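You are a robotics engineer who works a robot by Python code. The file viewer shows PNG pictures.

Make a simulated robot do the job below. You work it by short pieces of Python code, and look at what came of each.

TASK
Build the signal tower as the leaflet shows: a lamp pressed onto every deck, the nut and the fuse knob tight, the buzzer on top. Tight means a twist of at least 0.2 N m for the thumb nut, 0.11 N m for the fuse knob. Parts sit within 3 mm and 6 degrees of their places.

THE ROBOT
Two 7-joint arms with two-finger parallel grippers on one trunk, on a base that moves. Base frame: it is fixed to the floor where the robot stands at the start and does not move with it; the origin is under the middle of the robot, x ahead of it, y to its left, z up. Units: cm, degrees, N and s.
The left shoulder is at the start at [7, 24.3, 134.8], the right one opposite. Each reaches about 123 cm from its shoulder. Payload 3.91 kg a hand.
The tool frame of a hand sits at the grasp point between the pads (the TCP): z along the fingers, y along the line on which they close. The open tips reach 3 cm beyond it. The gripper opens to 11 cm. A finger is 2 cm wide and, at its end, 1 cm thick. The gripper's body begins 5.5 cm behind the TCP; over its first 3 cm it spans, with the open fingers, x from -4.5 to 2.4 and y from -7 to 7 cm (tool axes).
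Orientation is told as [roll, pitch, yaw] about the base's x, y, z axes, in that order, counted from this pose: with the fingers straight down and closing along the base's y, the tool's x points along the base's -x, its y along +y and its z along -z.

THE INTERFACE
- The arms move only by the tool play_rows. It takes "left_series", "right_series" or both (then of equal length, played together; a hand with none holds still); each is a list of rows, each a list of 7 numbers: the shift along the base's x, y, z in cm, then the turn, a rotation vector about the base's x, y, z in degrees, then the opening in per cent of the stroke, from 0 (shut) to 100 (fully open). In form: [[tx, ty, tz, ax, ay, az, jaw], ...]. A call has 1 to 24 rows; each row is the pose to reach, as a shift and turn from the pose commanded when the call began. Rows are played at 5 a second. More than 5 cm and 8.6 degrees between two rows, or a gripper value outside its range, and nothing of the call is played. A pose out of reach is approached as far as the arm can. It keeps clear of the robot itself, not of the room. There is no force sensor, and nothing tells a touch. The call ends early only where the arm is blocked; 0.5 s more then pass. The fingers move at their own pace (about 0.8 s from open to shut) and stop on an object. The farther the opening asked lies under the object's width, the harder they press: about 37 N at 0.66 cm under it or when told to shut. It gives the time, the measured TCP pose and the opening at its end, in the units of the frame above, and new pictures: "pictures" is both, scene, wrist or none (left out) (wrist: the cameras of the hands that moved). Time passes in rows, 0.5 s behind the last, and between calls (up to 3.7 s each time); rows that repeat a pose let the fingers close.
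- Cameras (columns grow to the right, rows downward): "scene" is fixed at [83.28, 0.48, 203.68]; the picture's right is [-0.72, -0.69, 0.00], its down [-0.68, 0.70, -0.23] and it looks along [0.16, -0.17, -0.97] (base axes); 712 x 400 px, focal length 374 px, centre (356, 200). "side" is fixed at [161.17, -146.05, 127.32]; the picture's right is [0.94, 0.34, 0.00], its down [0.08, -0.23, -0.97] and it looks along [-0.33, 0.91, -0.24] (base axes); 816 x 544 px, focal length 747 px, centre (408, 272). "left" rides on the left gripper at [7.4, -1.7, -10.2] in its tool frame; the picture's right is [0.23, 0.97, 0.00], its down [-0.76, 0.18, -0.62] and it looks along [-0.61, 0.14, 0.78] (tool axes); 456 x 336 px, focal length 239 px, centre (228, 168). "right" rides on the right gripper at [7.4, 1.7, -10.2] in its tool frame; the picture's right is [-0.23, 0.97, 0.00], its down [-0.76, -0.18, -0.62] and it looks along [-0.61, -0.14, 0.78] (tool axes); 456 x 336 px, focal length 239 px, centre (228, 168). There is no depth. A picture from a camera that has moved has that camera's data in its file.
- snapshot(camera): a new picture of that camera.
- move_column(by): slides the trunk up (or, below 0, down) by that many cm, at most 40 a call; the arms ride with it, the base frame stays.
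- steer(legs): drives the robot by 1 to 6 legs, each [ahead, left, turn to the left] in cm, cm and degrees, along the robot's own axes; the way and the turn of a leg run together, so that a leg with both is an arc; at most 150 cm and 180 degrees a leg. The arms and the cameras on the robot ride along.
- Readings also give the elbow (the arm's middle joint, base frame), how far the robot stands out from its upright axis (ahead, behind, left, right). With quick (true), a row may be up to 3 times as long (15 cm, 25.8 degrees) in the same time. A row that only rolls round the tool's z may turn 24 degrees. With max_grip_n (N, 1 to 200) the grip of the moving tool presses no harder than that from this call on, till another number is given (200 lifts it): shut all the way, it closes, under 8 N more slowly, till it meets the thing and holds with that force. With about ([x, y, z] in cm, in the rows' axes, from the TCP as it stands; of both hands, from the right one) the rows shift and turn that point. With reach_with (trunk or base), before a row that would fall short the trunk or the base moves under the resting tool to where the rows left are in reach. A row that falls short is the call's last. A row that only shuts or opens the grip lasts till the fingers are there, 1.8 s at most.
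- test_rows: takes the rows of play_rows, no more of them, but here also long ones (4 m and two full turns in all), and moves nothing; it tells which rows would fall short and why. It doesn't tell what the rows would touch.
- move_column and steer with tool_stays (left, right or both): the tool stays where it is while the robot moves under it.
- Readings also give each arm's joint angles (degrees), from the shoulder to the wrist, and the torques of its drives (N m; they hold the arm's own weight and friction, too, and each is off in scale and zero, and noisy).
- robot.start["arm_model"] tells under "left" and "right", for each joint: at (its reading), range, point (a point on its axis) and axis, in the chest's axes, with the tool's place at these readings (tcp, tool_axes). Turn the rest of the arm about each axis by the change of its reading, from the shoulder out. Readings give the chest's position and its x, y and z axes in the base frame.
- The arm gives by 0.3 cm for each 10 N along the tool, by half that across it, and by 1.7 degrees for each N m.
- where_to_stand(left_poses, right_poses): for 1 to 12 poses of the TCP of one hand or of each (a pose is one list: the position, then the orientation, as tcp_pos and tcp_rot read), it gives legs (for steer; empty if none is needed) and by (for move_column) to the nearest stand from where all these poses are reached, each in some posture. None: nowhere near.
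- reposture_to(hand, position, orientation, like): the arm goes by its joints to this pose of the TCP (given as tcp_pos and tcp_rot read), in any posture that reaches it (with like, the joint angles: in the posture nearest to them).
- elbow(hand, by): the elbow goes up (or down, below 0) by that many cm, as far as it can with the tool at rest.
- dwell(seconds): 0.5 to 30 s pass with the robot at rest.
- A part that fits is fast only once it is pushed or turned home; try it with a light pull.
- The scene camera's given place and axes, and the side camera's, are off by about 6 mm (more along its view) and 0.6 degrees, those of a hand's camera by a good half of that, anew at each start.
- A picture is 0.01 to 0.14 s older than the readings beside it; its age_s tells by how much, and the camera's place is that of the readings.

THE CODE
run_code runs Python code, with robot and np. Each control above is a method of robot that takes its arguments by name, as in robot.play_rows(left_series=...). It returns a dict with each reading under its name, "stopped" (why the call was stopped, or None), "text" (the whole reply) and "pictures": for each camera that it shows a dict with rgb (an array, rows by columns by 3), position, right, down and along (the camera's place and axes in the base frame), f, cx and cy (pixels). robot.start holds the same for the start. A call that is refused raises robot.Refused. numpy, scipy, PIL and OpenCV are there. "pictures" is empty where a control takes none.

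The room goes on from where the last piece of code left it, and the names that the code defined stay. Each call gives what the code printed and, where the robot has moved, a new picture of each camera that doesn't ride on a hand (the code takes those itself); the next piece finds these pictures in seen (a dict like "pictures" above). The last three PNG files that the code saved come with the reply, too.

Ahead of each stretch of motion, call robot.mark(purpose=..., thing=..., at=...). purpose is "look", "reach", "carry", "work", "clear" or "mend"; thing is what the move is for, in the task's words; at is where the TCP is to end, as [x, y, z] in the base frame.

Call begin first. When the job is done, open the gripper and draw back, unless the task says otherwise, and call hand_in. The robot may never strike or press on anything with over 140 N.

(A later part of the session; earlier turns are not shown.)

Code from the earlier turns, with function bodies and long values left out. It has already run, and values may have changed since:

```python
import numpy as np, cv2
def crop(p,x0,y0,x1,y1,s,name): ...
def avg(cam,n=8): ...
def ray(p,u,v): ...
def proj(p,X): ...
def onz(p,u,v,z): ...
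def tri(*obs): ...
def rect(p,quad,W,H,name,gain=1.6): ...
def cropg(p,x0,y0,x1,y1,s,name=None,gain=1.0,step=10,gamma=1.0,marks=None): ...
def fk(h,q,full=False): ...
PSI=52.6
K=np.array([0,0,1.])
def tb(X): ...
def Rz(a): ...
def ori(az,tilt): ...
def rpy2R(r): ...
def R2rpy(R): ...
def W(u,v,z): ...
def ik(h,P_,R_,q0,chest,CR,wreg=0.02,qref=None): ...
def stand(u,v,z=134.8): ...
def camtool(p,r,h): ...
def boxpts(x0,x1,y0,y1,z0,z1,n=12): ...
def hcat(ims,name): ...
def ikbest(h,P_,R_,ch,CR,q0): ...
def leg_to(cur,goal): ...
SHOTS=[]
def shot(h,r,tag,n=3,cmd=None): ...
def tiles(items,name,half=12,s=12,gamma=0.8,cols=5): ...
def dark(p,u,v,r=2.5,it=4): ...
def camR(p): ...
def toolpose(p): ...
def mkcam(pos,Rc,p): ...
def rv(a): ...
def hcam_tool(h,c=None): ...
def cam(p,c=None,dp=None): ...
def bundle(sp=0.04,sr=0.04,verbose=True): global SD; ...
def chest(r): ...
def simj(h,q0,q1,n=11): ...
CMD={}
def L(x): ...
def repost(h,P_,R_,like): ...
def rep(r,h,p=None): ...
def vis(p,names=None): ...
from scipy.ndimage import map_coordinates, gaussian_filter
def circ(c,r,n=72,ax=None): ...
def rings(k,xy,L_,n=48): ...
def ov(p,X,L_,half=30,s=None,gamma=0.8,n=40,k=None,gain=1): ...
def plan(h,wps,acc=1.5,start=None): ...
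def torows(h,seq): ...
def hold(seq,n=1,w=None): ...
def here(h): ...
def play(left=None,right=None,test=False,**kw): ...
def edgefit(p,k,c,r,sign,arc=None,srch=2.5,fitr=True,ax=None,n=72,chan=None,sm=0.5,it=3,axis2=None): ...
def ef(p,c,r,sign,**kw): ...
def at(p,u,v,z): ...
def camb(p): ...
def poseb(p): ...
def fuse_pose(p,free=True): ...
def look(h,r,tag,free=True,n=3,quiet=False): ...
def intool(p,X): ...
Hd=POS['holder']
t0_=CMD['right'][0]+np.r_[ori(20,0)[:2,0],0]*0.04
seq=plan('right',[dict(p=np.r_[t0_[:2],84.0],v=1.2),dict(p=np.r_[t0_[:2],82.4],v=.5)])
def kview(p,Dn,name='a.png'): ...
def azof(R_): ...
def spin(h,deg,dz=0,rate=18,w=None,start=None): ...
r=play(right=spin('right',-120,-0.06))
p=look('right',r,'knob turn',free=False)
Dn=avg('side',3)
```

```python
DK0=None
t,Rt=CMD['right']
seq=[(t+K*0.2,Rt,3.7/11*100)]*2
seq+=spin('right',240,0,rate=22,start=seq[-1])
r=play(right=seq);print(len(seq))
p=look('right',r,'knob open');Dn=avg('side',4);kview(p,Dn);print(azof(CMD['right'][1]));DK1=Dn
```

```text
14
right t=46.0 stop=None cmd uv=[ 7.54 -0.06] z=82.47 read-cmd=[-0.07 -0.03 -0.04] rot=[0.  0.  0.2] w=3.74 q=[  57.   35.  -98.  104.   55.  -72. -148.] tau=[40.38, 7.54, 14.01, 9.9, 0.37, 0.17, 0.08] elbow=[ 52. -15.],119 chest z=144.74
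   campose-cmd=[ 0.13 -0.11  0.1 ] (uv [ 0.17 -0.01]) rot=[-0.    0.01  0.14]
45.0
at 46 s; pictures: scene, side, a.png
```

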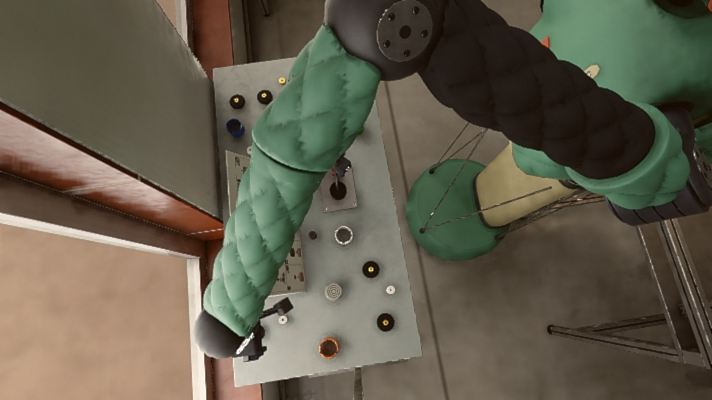

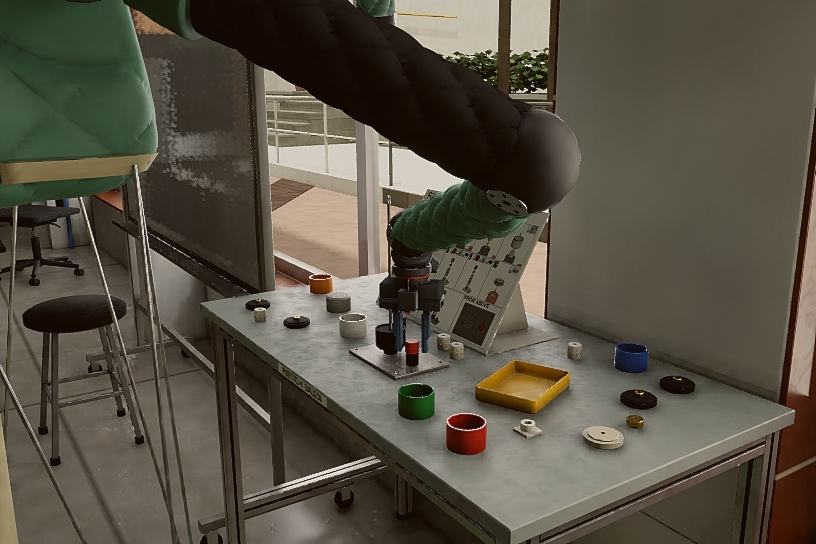

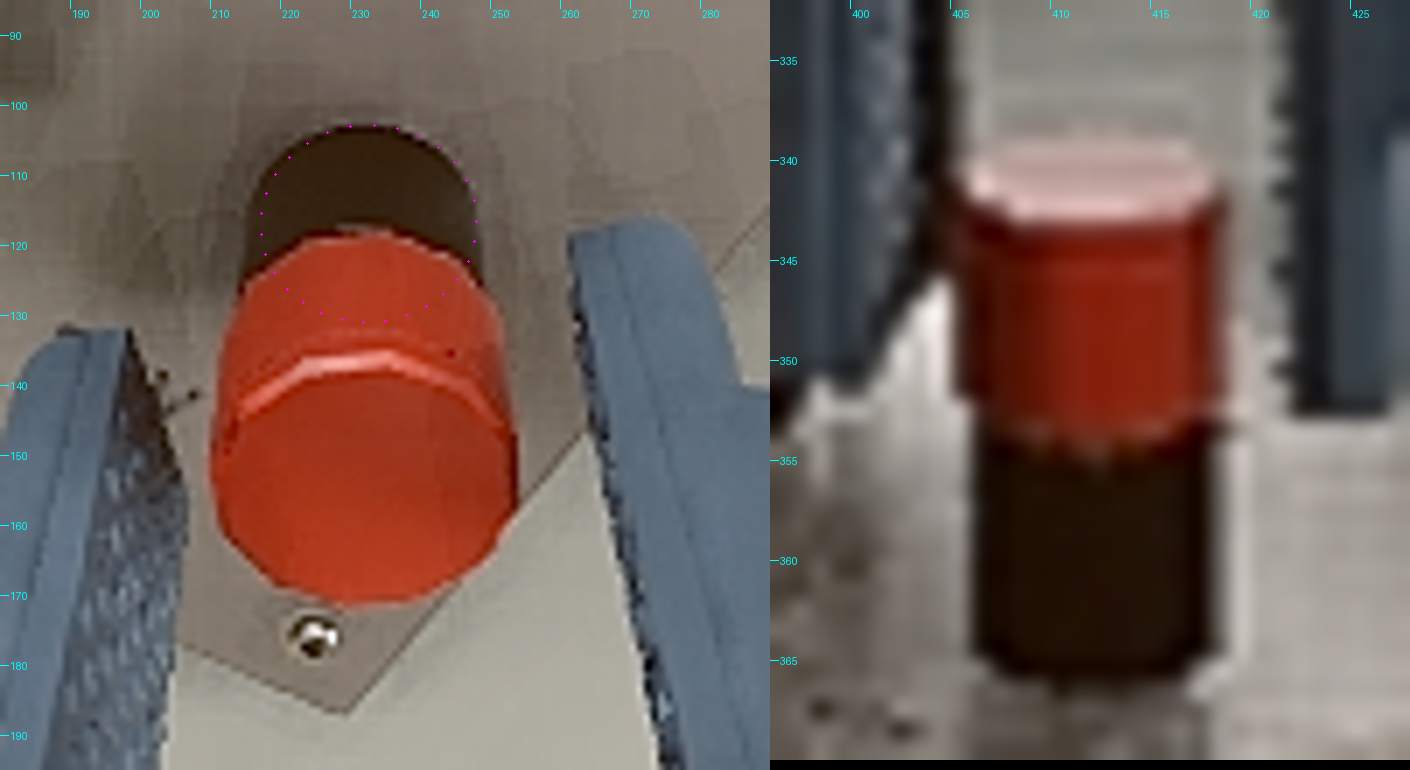

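```python
seq=hold(here('right'),1,w=0)[1:]
seq+=spin('right',-105,-0.09,start=seq[-1])
r=play(right=seq);print(len(seq))
p=look('right',r,'knob turn',free=False);Dn=avg('side',3);kview(p,Dn);print(azof(CMD['right'][1]))
```

```text
8
right t=49.1 stop=None cmd uv=[ 7.54 -0.06] z=82.38 read-cmd=[-0.12  0.02  0.06] rot=[-0.06  0.31 -0.3 ] w=2.58 q=[ 42.  34. -78. 104.  48. -83. -52.] tau=[37.72, 12.55, 11.75, 9.65, 0.34, -0.43, -0.26] elbow=[ 52. -22.],110 chest z=144.76
   campose-cmd=[0.21 0.   0.15] (uv [0.16 0.13]) rot=[-0.16  0.24 -0.32]
-60.0
at 49 s; pictures: scene, side, a.png
```

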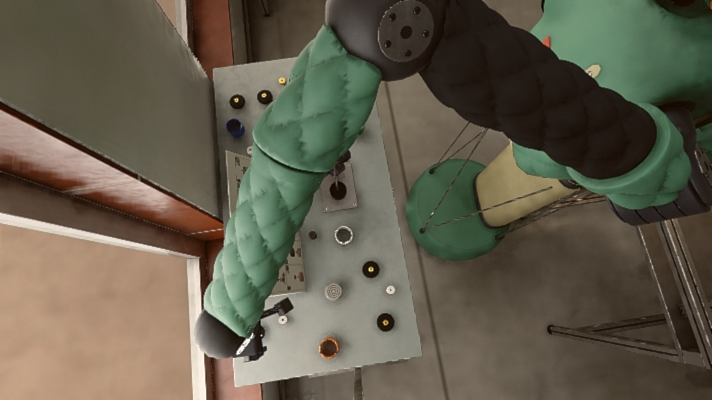

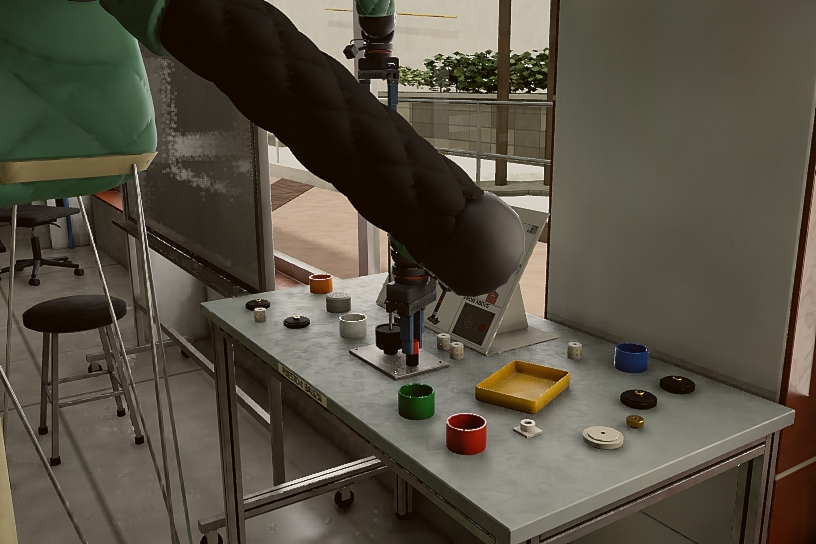

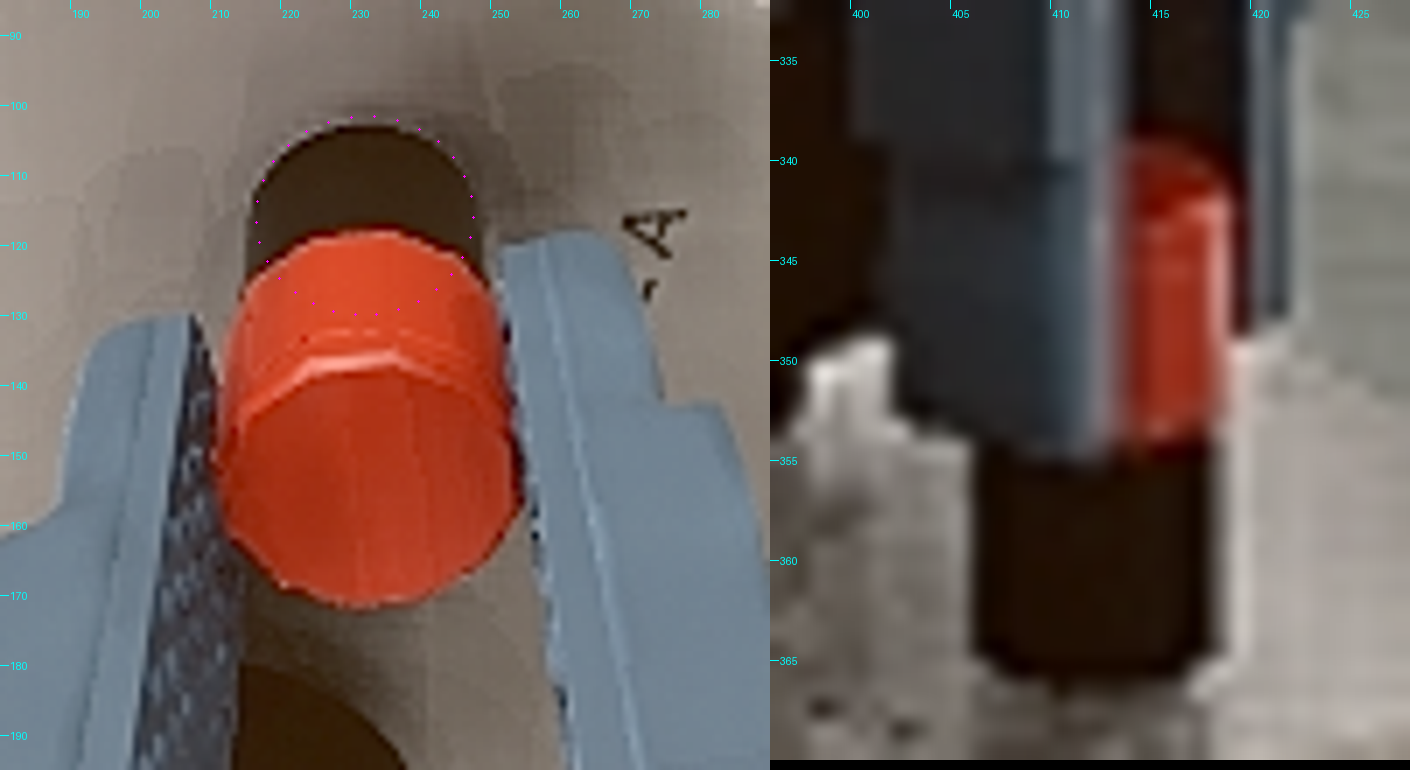

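```python
r=play(right=spin('right',-135,-0.10))
p=look('right',r,'knob turn',free=False);Dn=avg('side',3);kview(p,Dn);print(azof(CMD['right'][1]))
```

```text
right t=51.5 stop=None cmd uv=[ 7.54 -0.06] z=82.28 read-cmd=[-0.02 -0.05  0.23] rot=[-0.26  0.18 -0.2 ] w=2.51 q=[ 19.  24. -47. 104.  30. -98.  64.] tau=[31.45, 7.3, 8.23, 12.0, -0.55, 0.85, 0.13] elbow=[ 44. -35.],98 chest z=144.81
   campose-cmd=[ 0.17 -0.08  0.12] (uv [0.19 0.04]) rot=[-0.2   0.18 -0.09]
165.0
at 51 s; pictures: scene, side, a.png
```

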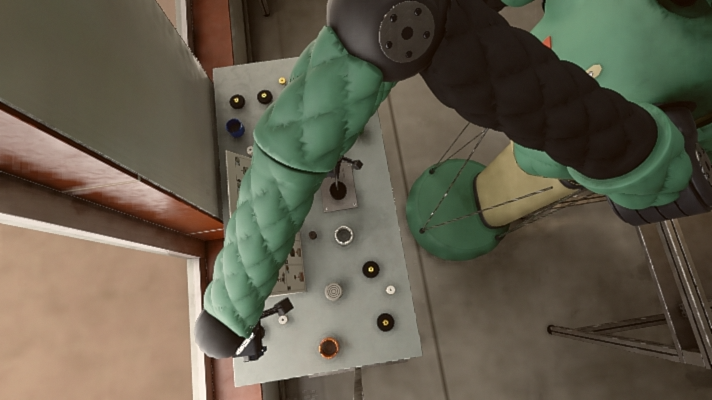

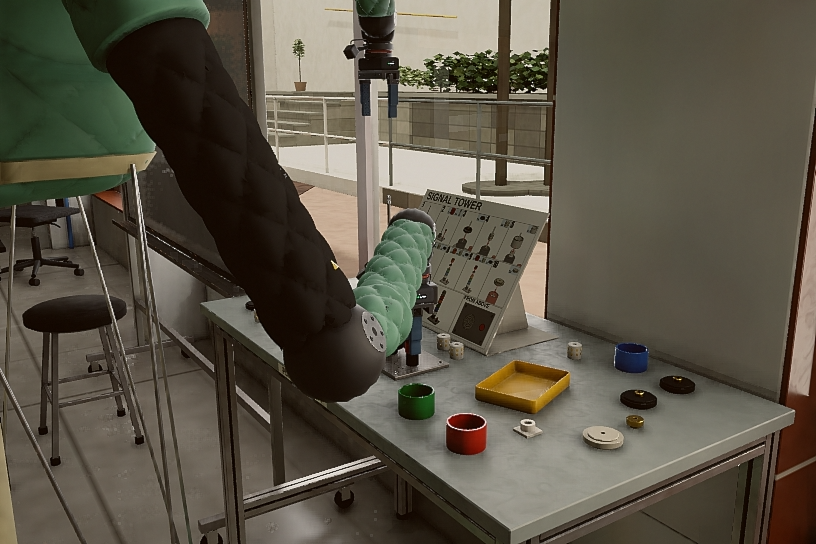

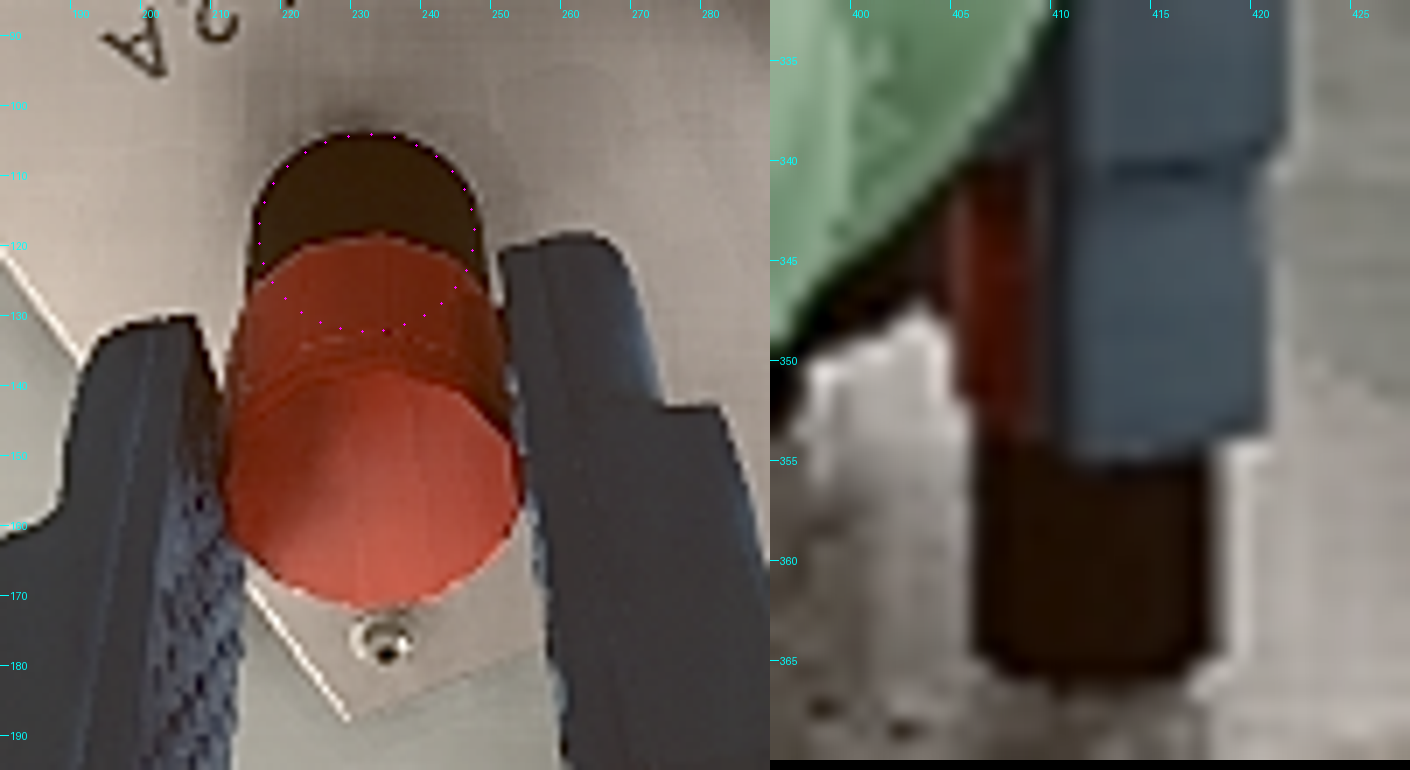

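```python
def phase(p,ztool,r=1.28,n=12,chan=(1,-.5,-.5),arc=(200,340)):
    k=hcam_tool(p['h']);g=gaussian_filter(p['rgb'].astype(float)@np.array(chan),0.5)
    a=np.radians(np.arange(180-62,180+62,1.0));rs=np.arange(r-.25,r+.25,.005)
    X=np.stack([np.cos(a)[:,None]*rs,np.sin(a)[:,None]*rs,np.full((len(a),len(rs)),ztool)],-1);uv=proj(k,X)
    G=map_coordinates(g,[uv[...,1]-.5,uv[...,0]-.5],order=3);d=-(G[:,8:]-G[:,:-8]);re=rs[4:-4][d.argmax(1)]
    A=np.stack([a*0+1,np.cos(a),np.sin(a),np.cos(n*a),np.sin(n*a)],1);c=np.linalg.lstsq(A,re,rcond=None)[0]
    return round(np.degrees(np.arctan2(c[4],c[3]))/n%(360/n),1),round(np.hypot(c[3],c[4]),3),c[:3].round(2)
for q in SHOTS:
    if q['tag'] in('knob grip','knob over holder','knob on','knob turn','knob open'): print(q['id'],q['tag'],round(azof(q['cmd'][1])),q['w'],phase(q,1.42))
t,Rt=CMD['right']
seq=[(t+K*0.05,Rt,3.7/11*100)]*2
seq+=spin('right',240,0,rate=22,start=seq[-1])
r=play(right=seq)
p=look('right',r,'knob open');Dn=avg('side',4);kview(p,Dn,'b.png');print(phase(p,1.42))
seq=hold(here('right'),1,w=0)[1:]
seq+=spin('right',-105,-0.07,start=seq[-1],rate=15)
r=play(right=seq)
p=look('right',r,'knob turn',free=False);Dn=avg('side',3);kview(p,Dn);print(azof(CMD['right'][1]),phase(p,1.42))
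```

```text
12 knob grip 45 2.48 (np.float64(23.0), np.float64(0.016), array([ 1.23, -0.06,  0.01]))
13 knob over holder 45 2.48 (np.float64(23.7), np.float64(0.019), array([ 1.19, -0.09, -0.01]))
14 knob on 45 2.51 (np.float64(21.5), np.float64(0.017), array([ 1.18, -0.13, -0.  ]))
15 knob turn -75 2.52 (np.float64(19.9), np.float64(0.011), array([ 1.21, -0.12, -0.01]))
16 knob turn 165 2.52 (np.float64(23.5), np.float64(0.012), array([ 1.2 , -0.13, -0.02]))
17 knob open 45 3.74 (np.float64(22.4), np.float64(0.011), array([ 1.25, -0.12, -0.04]))
18 knob turn -60 2.58 (np.float64(21.9), np.float64(0.01), array([ 1.22, -0.14, -0.03]))
19 knob turn 165 2.51 (np.float64(17.7), np.float64(0.017), array([ 1.19, -0.22,  0.01]))
right t=55.0 stop=None cmd uv=[ 7.54 -0.06] z=82.33 read-cmd=[ 0.06 -0.03 -0.13] rot=[-0.01  0.1   0.1 ] w=3.7 q=[  58.   35.  -99.  104.   56.  -72. -148.] tau=[41.49, 8.39, 13.33, 7.52, 0.18, -0.21, -0.07] elbow=[ 52. -15.],119 chest z=144.73
   campose-cmd=[-0.01 -0.06  0.19] (uv [ 0.03 -0.05]) rot=[-0.06  0.16  0.31]
(np.float64(21.7), np.float64(0.004), array([ 1.24, -0.22, -0.15]))
right t=58.2 stop=None cmd uv=[ 7.54 -0.06] z=82.26 read-cmd=[ 0.09 -0.07 -0.07] rot=[ 0.01  0.1  -0.2 ] w=2.49 q=[ 41.  34. -78. 104.  47. -83. -52.] tau=[37.46, 10.69, 13.42, 10.02, -0.16, -0.1, -0.06] elbow=[ 52. -22.],110 chest z=144.72
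   campose-cmd=[ 0.1  -0.04 -0.03] (uv [0.11 0.03]) rot=[ 0.22  0.15 -0.14]
-60.000000000000014 (np.float64(15.5), np.float64(0.001), array([ 1.17, -0.34, -0.05]))
at 58 s; pictures: scene, side, b.png, a.png
```

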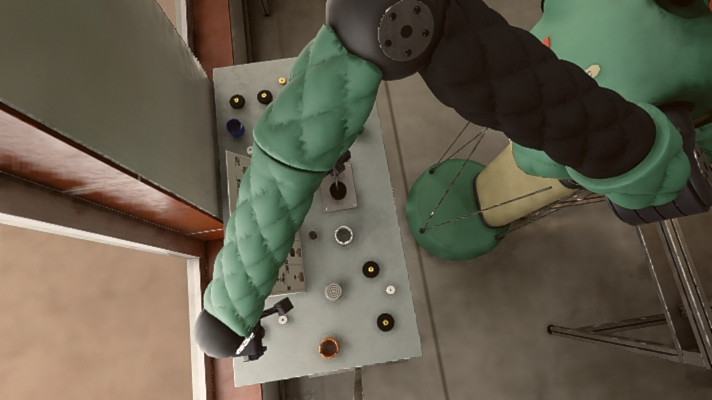

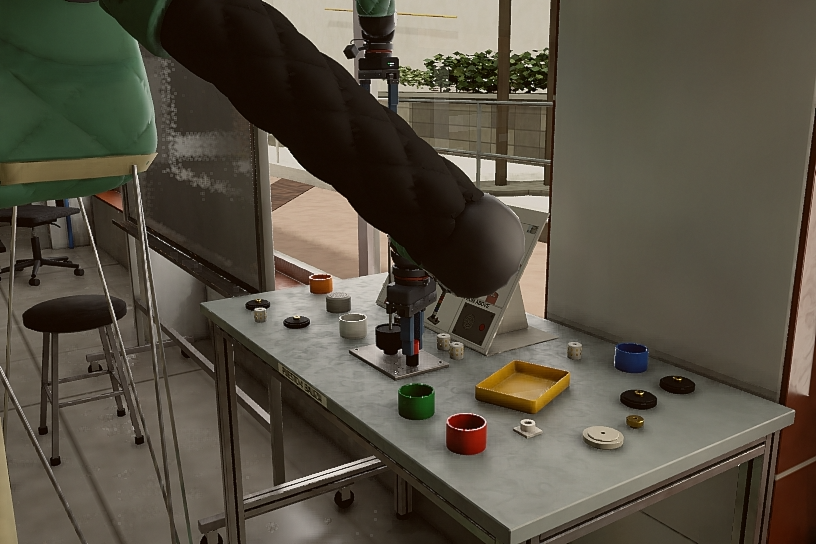

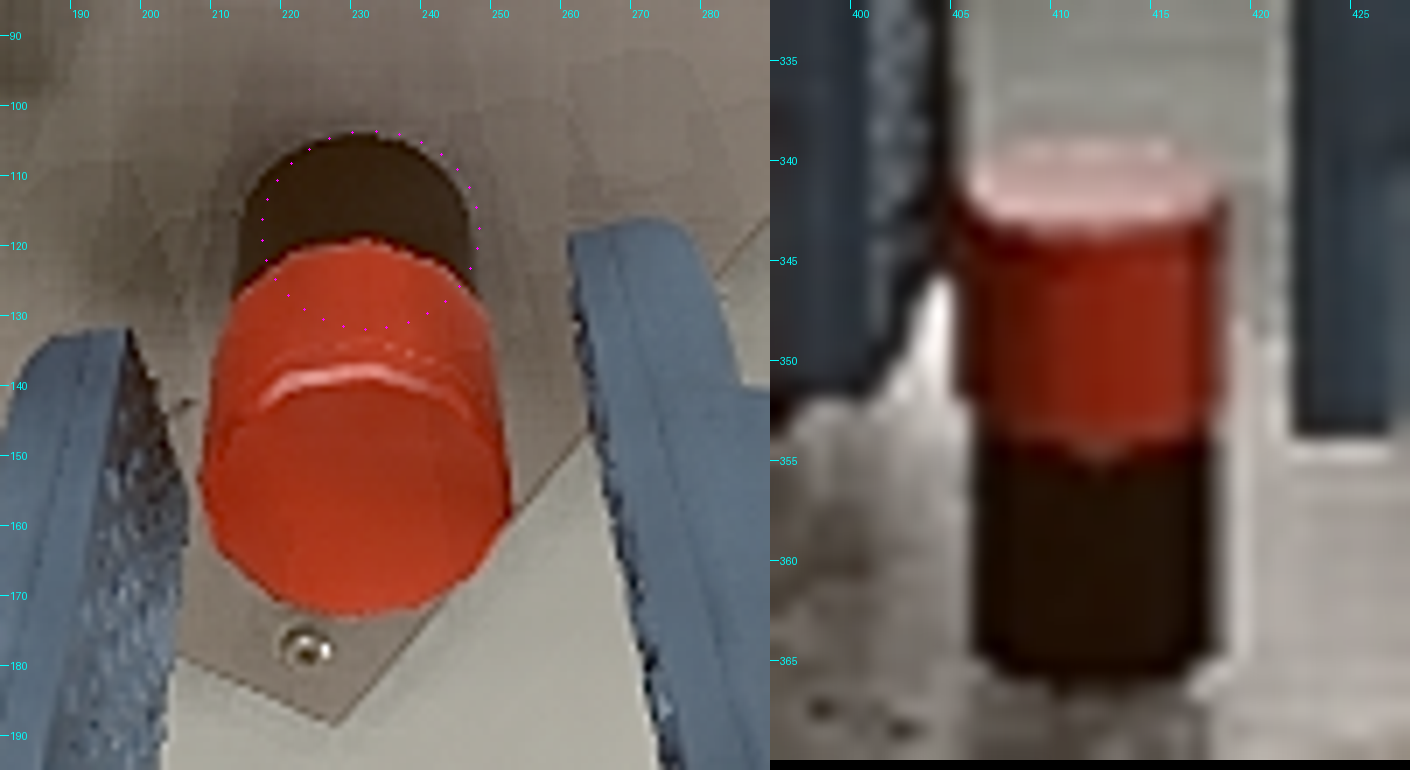

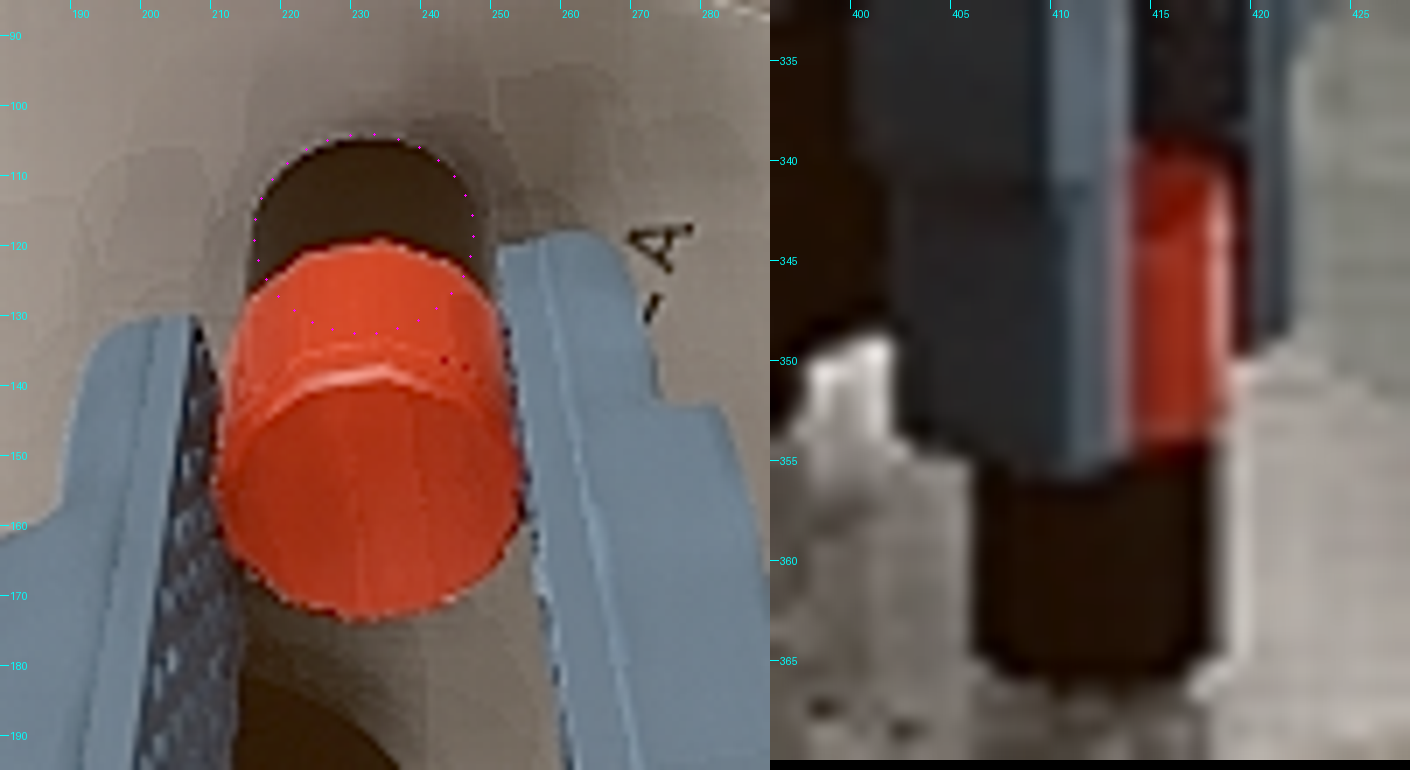

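```python
def knobh(q):
    k=hcam_tool('right');kk=dict(k)
    # work in a frame with z up: flip tool frame (x,-y,-z)
    Fm=np.diag([1.,-1,-1]);kk={a:(Fm@b if a in('position','right','down','along') else b) for a,b in k.items()}
    zt=q['pose'][0][2]
    o1=edgefit(q,kk,[0,0,76.6-zt],1.15,1,arc=[(20,160)],fitr=False,n=144,srch=3)
    o2=edgefit(q,kk,[o1['c'][0],o1['c'][1],-3.35],1.25,-1,arc=[(35,145)],fitr=False,n=144,chan=[1,-.5,-.5],srch=3)
    o3=edgefit(q,kk,[o1['c'][0],o1['c'][1],-1.42],1.22,-1,arc=[(215,325)],fitr=False,n=144,chan=[1,-.5,-.5],srch=4)
    return o1,o2,o3,zt
for q in SHOTS:
    if q['tag'] in('knob on','knob turn','knob open'):
        o1,o2,o3,zt=knobh(q);v=[np.array(o['uv']) for o in(o1,o2,o3)]
        print(q['id'],q['tag'],round(azof(q['cmd'][1])),'cmdz %.2f posez %.2f'%(q['cmd'][0][2],zt),*v,'dv',round(v[1][1]-v[0][1],2),round(v[2][1]-v[0][1],2))
ims=[cropg(q,205,125,260,180,5.5,gamma=.8,step=0) for q in SHOTS if q['tag'] in('knob on','knob turn','knob open')]
hcat(ims[:4],'a.png');hcat(ims[4:],'b.png')
```

```text
14 knob on 45 cmdz 82.40 posez 82.59 [232.29 116.59] [232.52 135.26] [233.22 154.3 ] dv 18.67 37.71
15 knob turn -75 cmdz 82.33 posez 82.56 [232.06 116.78] [232.46 135.31] [232.92 154.6 ] dv 18.53 37.82
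16 knob turn 165 cmdz 82.27 posez 82.54 [232.09 116.97] [232.38 135.4 ] [232.69 154.68] dv 18.43 37.71
17 knob open 45 cmdz 82.47 posez 82.51 [231.67 117.68] [232.06 136.07] [232.44 155.46] dv 18.39 37.78
18 knob turn -60 cmdz 82.38 posez 82.49 [232.01 117.7 ] [232.49 135.89] [232.63 155.22] dv 18.19 37.52
19 knob turn 165 cmdz 82.28 posez 82.45 [232.28 118.54] [232.71 136.48] [233.43 155.8 ] dv 17.94 37.26
20 knob open 45 cmdz 82.33 posez 82.37 [230.82 119.06] [230.89 137.27] [231.15 157.05] dv 18.21 37.99
21 knob turn -60 cmdz 82.26 posez 82.21 [232.44 119.73] [232.88 137.41] [233.14 157.34] dv 17.68 37.61
at 58 s; pictures: a.png, b.png
```

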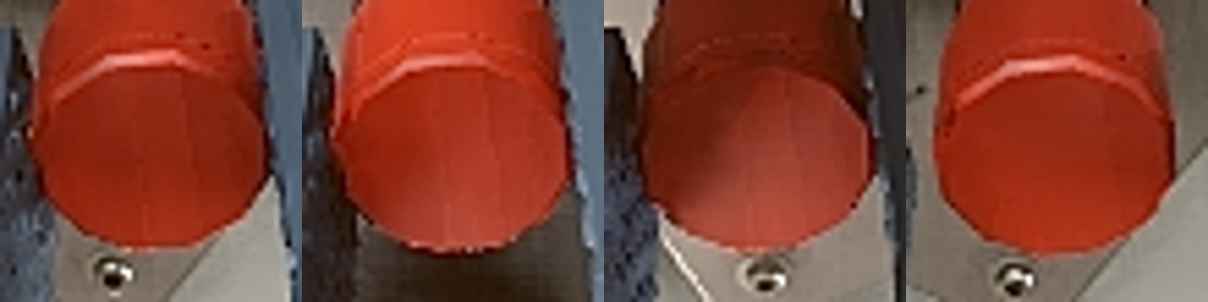

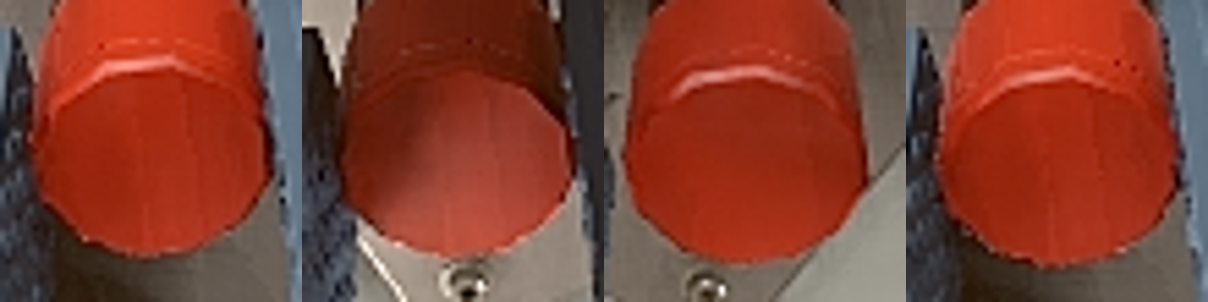

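```python
def knobz(q):
    o1,o2,o3,zt=knobh(q);Fm=np.diag([1.,-1,-1]);k=hcam_tool('right');kk={a:(Fm@b if a in('position','right','down','along') else b) for a,b in k.items()};out=[]
    for o in(o2,o3):
        c,d=ray(kk,*o['uv']);s=((o1['c']-c)[:2]@d[:2])/(d[:2]@d[:2]);out.append(zt+c[2]+s*d[2])
    # polygon phase from the top face's far outline
    a=np.arctan2(*(np.array([onz(kk,u,v,o3['c'][2]) for u,v in o3['E']])-o3['c'])[:,1::-1].T);rr=np.linalg.norm((np.array([onz(kk,u,v,o3['c'][2]) for u,v in o3['E']])-o3['c'])[:,:2],axis=1)
    A=np.stack([a*0+1,np.cos(a),np.sin(a),np.cos(12*a),np.sin(12*a)],1);c=np.linalg.lstsq(A,rr,rcond=None)[0];ph=np.degrees(np.arctan2(c[4],c[3]))/12%30
    return 'bottom %.2f top %.2f phase %.1f (amp %.3f) world phase %.1f'%(out[0],out[1],ph,np.hypot(c[3],c[4]),(ph+azof(q['cmd'][1]))%30)
r=play(right=spin('right',-135,-0.05,rate=18))
p=look('right',r,'knob turn',free=False);Dn=avg('side',3);kview(p,Dn)
for q in SHOTS:
    if q['tag'] in('knob on','knob turn','knob open'): print(q['id'],q['tag'],round(azof(q['cmd'][1])),knobz(q))
```

```text
right t=60.4 stop=None cmd uv=[ 7.54 -0.06] z=82.21 read-cmd=[-0.1  -0.02  0.13] rot=[-0.34  0.12 -0.2 ] w=2.49 q=[ 19.  24. -48. 103.  30. -98.  65.] tau=[30.83, 7.62, 9.79, 14.95, -0.06, 0.73, -0.11] elbow=[ 44. -34.],98 chest z=144.71
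   campose-cmd=[ 0.18 -0.09  0.14] (uv [0.2  0.04]) rot=[-0.43  0.12 -0.07]
14 knob on 45 bottom 79.23 top 81.34 phase 7.6 (amp 0.016) world phase 22.6
15 knob turn -75 bottom 79.20 top 81.33 phase 11.9 (amp 0.011) world phase 26.9
16 knob turn 165 bottom 79.18 top 81.32 phase 8.6 (amp 0.011) world phase 23.6
17 knob open 45 bottom 79.17 top 81.30 phase 8.5 (amp 0.014) world phase 23.5
18 knob turn -60 bottom 79.14 top 81.27 phase 9.7 (amp 0.014) world phase 9.7
19 knob turn 165 bottom 79.10 top 81.23 phase 12.0 (amp 0.017) world phase 27.0
20 knob open 45 bottom 79.11 top 81.27 phase 13.4 (amp 0.009) world phase 28.4
21 knob turn -60 bottom 79.02 top 81.17 phase 13.8 (amp 0.015) world phase 13.8
22 knob turn 165 bottom 79.03 top 81.20 phase 10.9 (amp 0.010) world phase 25.9
at 60 s; pictures: scene, side, a.png
```

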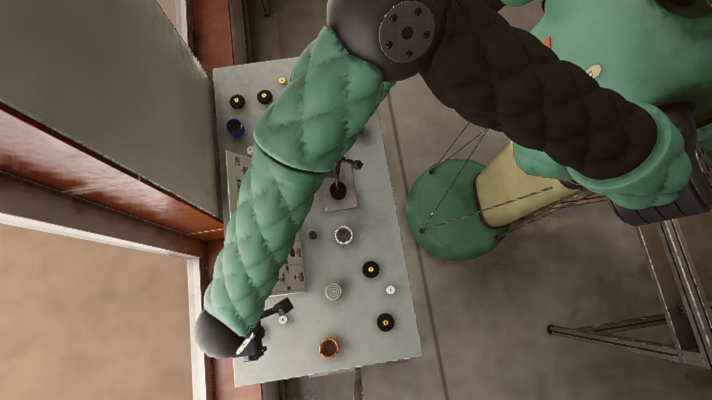

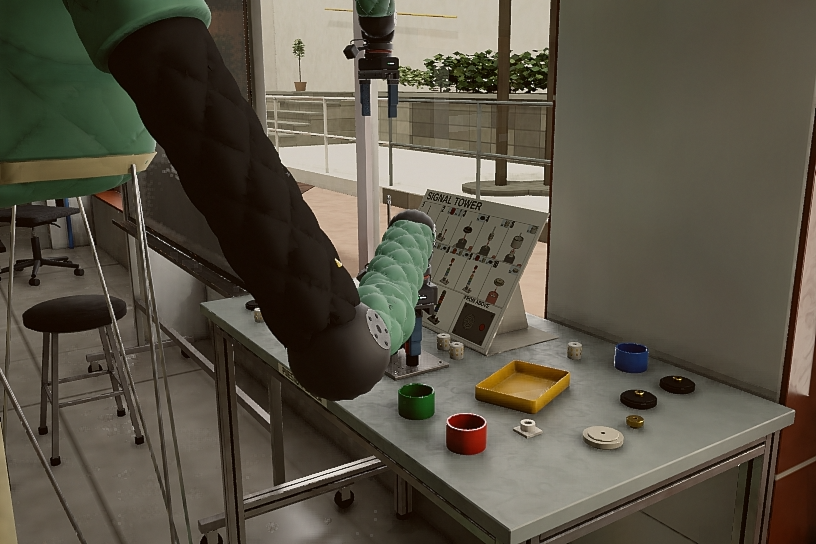

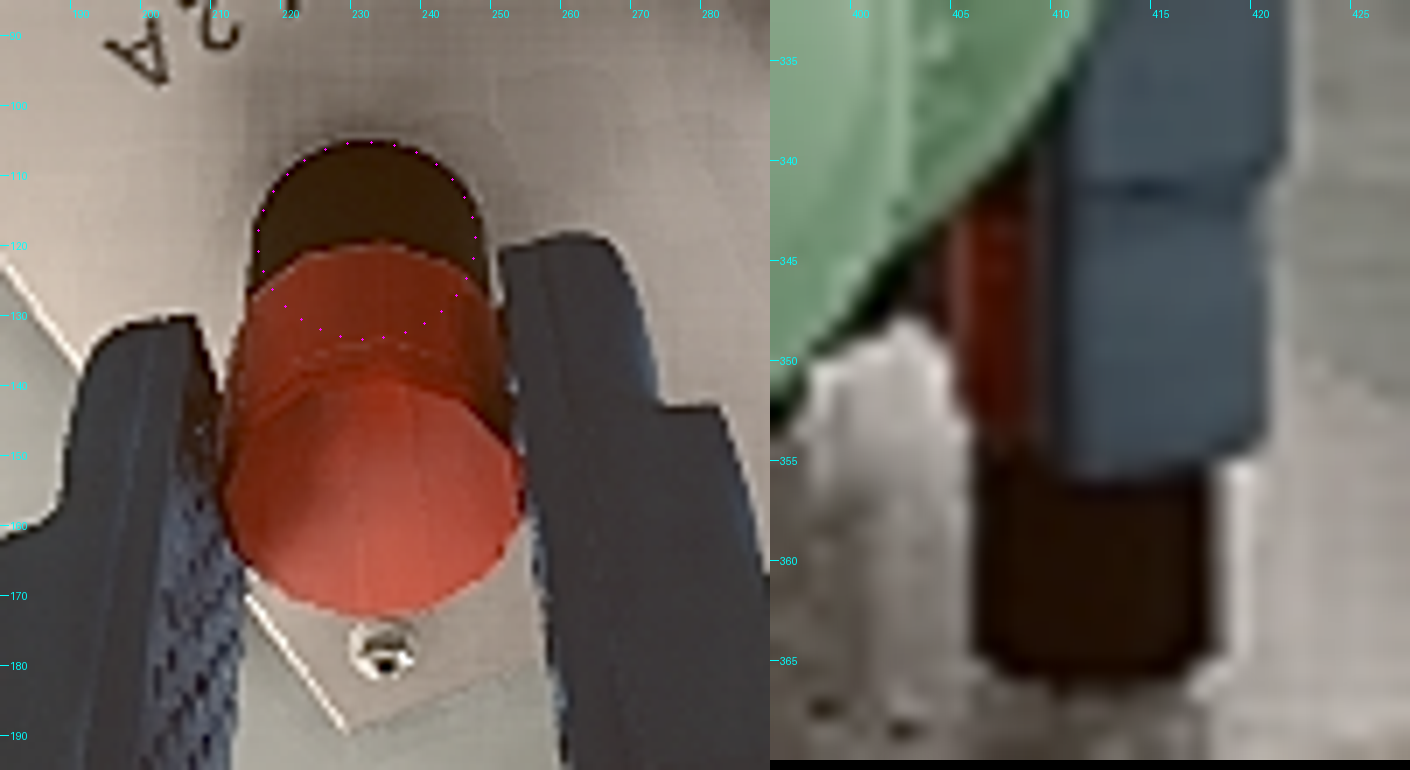

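```python
def stroke(h,a0,a1,wopen,z0,feed,rate=20,**kw):
    t,Rt=CMD[h];back=(a0-azof(Rt))%360
    seq=[(np.r_[t[:2],z0],Rt,wopen/11*100)]*2
    seq+=spin(h,back,0,rate=22,start=seq[-1]);seq=hold(seq,1,w=0)
    r=play(**{h:seq},**kw)
    if r['stopped']: return r
    return play(**{h:spin(h,a1-a0,-feed,rate=rate)})
def wphase(q): return float(knobz(q).split()[-1])
prev=wphase(p);z0=82.27
for i in range(2):
    r=stroke('right',45,-210,3.7,z0,0.07);z0-=0.07
    p=look('right',r,'knob turn',free=False);print(knobz(p));cur=wphase(p);d=(cur-prev+255+15)%30-15;print('phase miss',d);prev=cur
    if abs(d)>5 or r['stopped']:break
Dn=avg('side',3);kview(p,Dn)
```

```text
right t=68.3 stop=None cmd uv=[ 7.54 -0.06] z=82.20 read-cmd=[-0.11 -0.03  0.12] rot=[-0.18 -0.08  0.  ] w=2.5 q=[ 17.  22. -45. 104.  28. -99.  77.] tau=[31.14, 10.29, 8.75, 13.74, -0.52, 0.03, -0.07] elbow=[ 43. -36.],97 chest z=144.78
   campose-cmd=[ 0.14 -0.11  0.  ] (uv [0.18 0.  ]) rot=[-0.16 -0.12  0.15]
bottom 78.97 top 81.12 phase 13.3 (amp 0.020) world phase 13.3
phase miss 2.3999999999999773
right t=76.4 stop=None cmd uv=[ 7.54 -0.06] z=82.13 read-cmd=[ 0.05 -0.08  0.06] rot=[ 0.04 -0.09  0.1 ] w=2.58 q=[ 17.  22. -45. 104.  28. -99.  77.] tau=[29.78, 6.23, 6.48, 14.94, 0.38, 0.28, 0.02] elbow=[ 43. -36.],97 chest z=144.76
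   campose-cmd=[0.25 0.01 0.16] (uv [0.19 0.17]) rot=[0.19 0.   0.13]
bottom 78.93 top 81.08 phase 20.4 (amp 0.017) world phase 20.4
phase miss -7.899999999999977
at 76 s; pictures: scene, side, a.png
```

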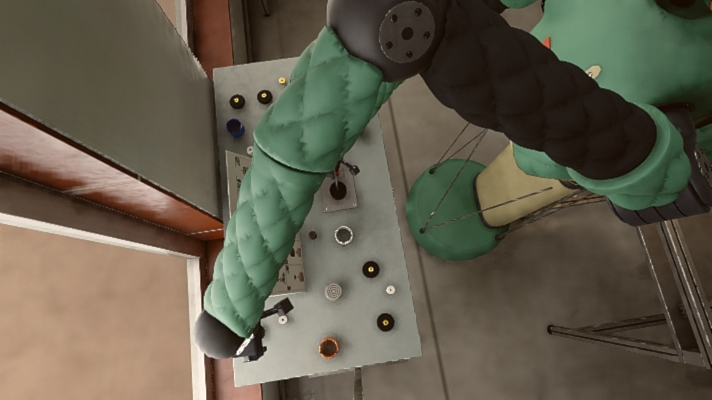

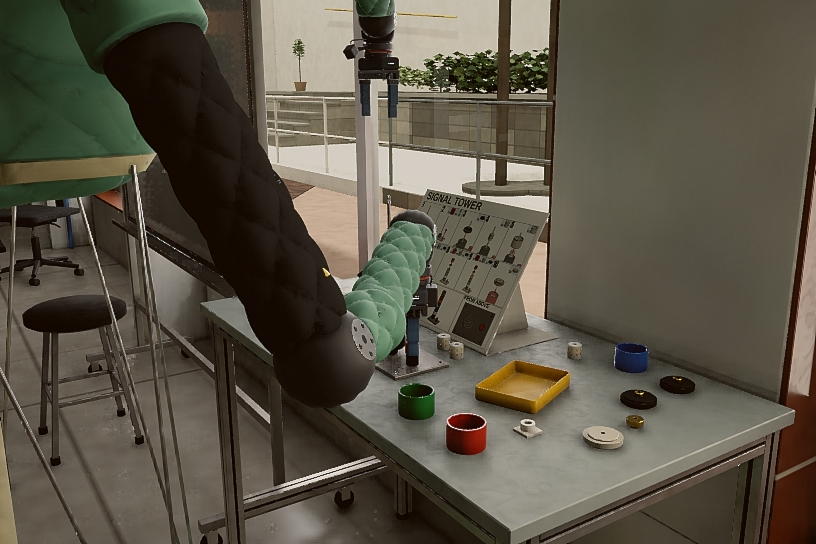

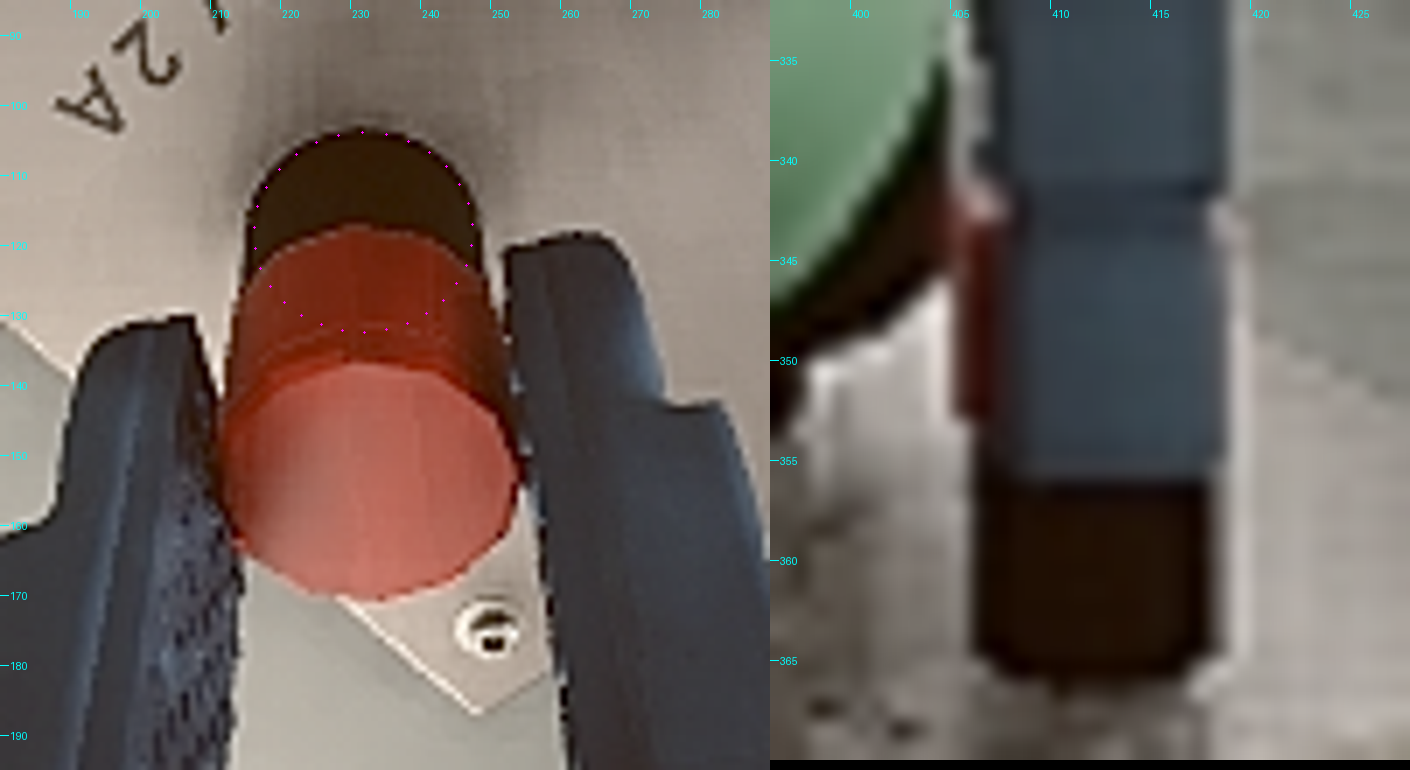

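```python
r=play(right=spin('right',-13,0,rate=6))
p=look('right',r,'knob turn',free=False);print(knobz(p));Dn=avg('side',3);kview(p,Dn)
```

```text
right t=77.4 stop=None cmd uv=[ 7.54 -0.06] z=82.13 read-cmd=[ 0.03 -0.1   0.05] rot=[-0.15  0.28  0.3 ] w=2.58 q=[  15.   20.  -42.  104.   26. -100.   87.] tau=[28.62, 6.62, 6.72, 16.44, 0.52, 0.19, 0.04] elbow=[ 41. -37.],96 chest z=144.76
   campose-cmd=[0.08 0.02 0.08] (uv [0.06 0.06]) rot=[-0.18  0.3   0.34]
bottom 78.90 top 81.04 phase 6.8 (amp 0.021) world phase 23.8
at 77 s; pictures: scene, side, a.png
```

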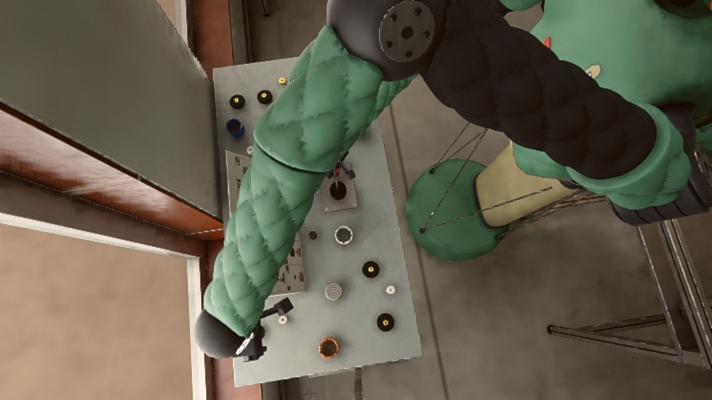

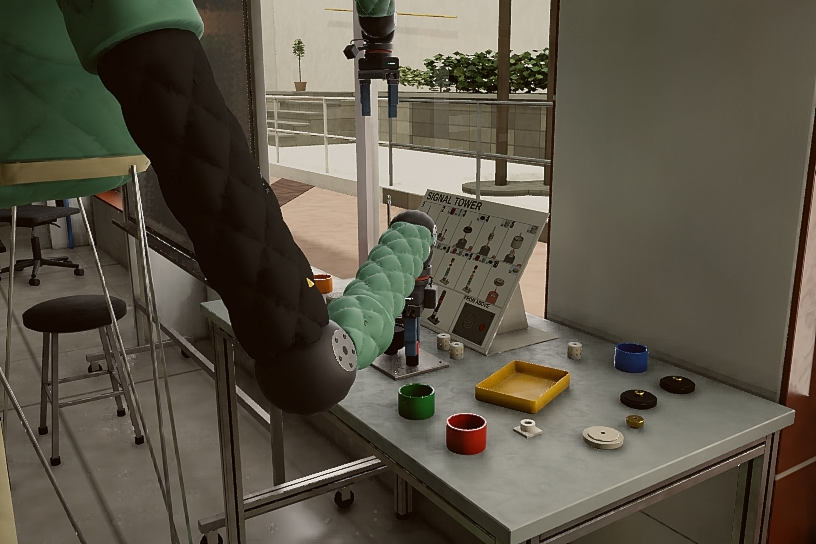

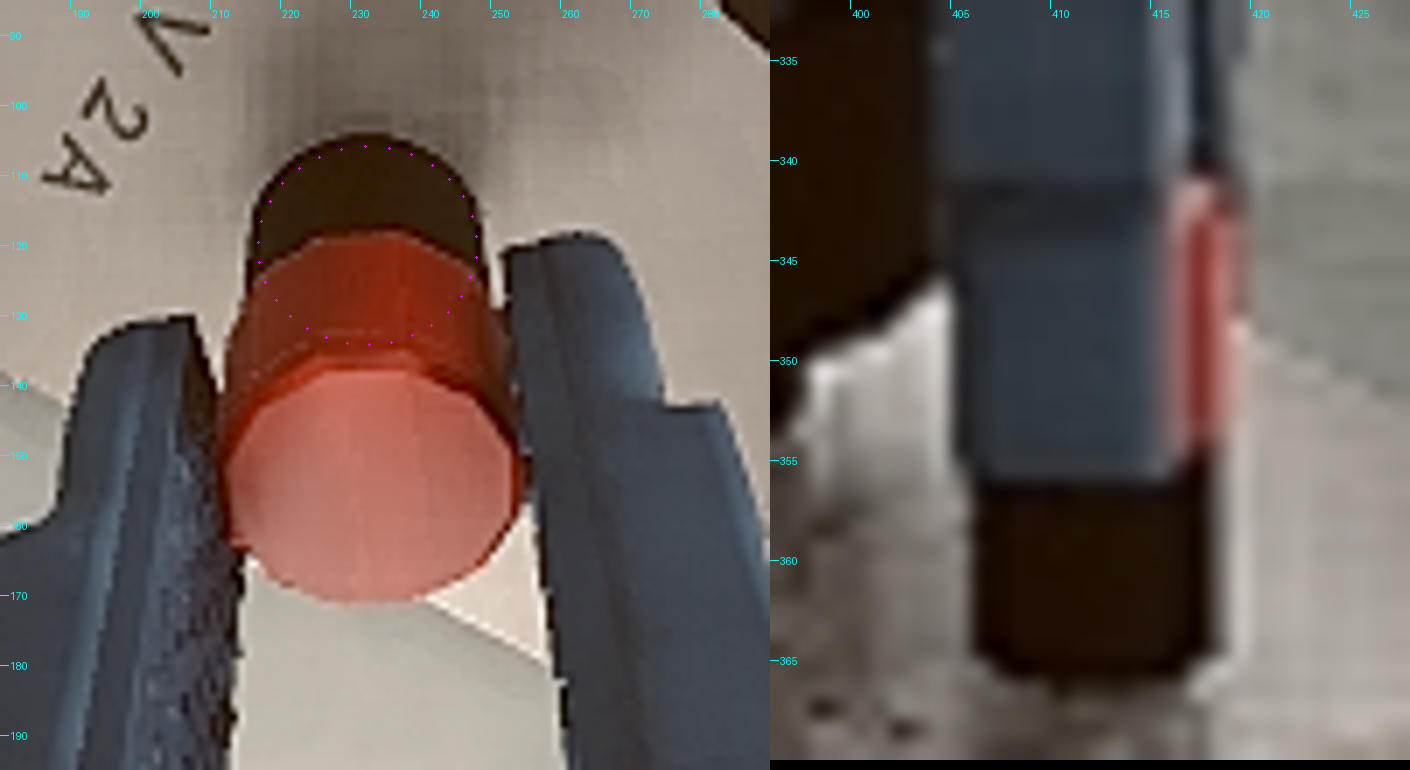

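```python
t,Rt=CMD['right']
seq=[(np.r_[t[:2],82.2],Rt,3.7/11*100)]*2
seq+=spin('right',268,0,rate=22,start=seq[-1]);seq=hold(seq,1,w=0)
r=play(right=seq,max_grip_n=18)
p=look('right',r,'knob turn',free=False);print(knobz(p));Dn=avg('side',3);kview(p,Dn,'b.png')
r=play(right=spin('right',-43,0,rate=8))
p=look('right',r,'knob turn',free=False);print(knobz(p));Dn=avg('side',3);kview(p,Dn)
```

```text
right t=82.3 stop=None cmd uv=[ 7.54 -0.06] z=82.20 read-cmd=[-0.11 -0.13  0.09] rot=[-0.03  0.2   0.  ] w=2.49 q=[  58.   34.  -99.  104.   56.  -72. -148.] tau=[41.72, 8.74, 11.66, 8.59, 0.0, -0.16, -0.08] elbow=[ 52. -14.],119 chest z=144.74
   campose-cmd=[ 0.07 -0.01  0.03] (uv [0.06 0.03]) rot=[-0.09  0.13 -0.05]
bottom 78.92 top 81.05 phase 8.7 (amp 0.013) world phase 23.7
right t=84.1 stop=None cmd uv=[ 7.54 -0.06] z=82.20 read-cmd=[0.04 0.12 0.08] rot=[-0.08  0.06  0.6 ] w=2.5 q=[  52.   35.  -91.  104.   53.  -76. -108.] tau=[38.87, 9.21, 12.25, 10.35, 0.77, 0.03, 0.37] elbow=[ 53. -17.],116 chest z=144.75
   campose-cmd=[ 0.16 -0.06  0.09] (uv [0.16 0.05]) rot=[0.   0.01 0.73]
bottom 78.94 top 81.03 phase 17.8 (amp 0.020) world phase 19.8
at 84 s; pictures: scene, side, b.png, a.png
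```

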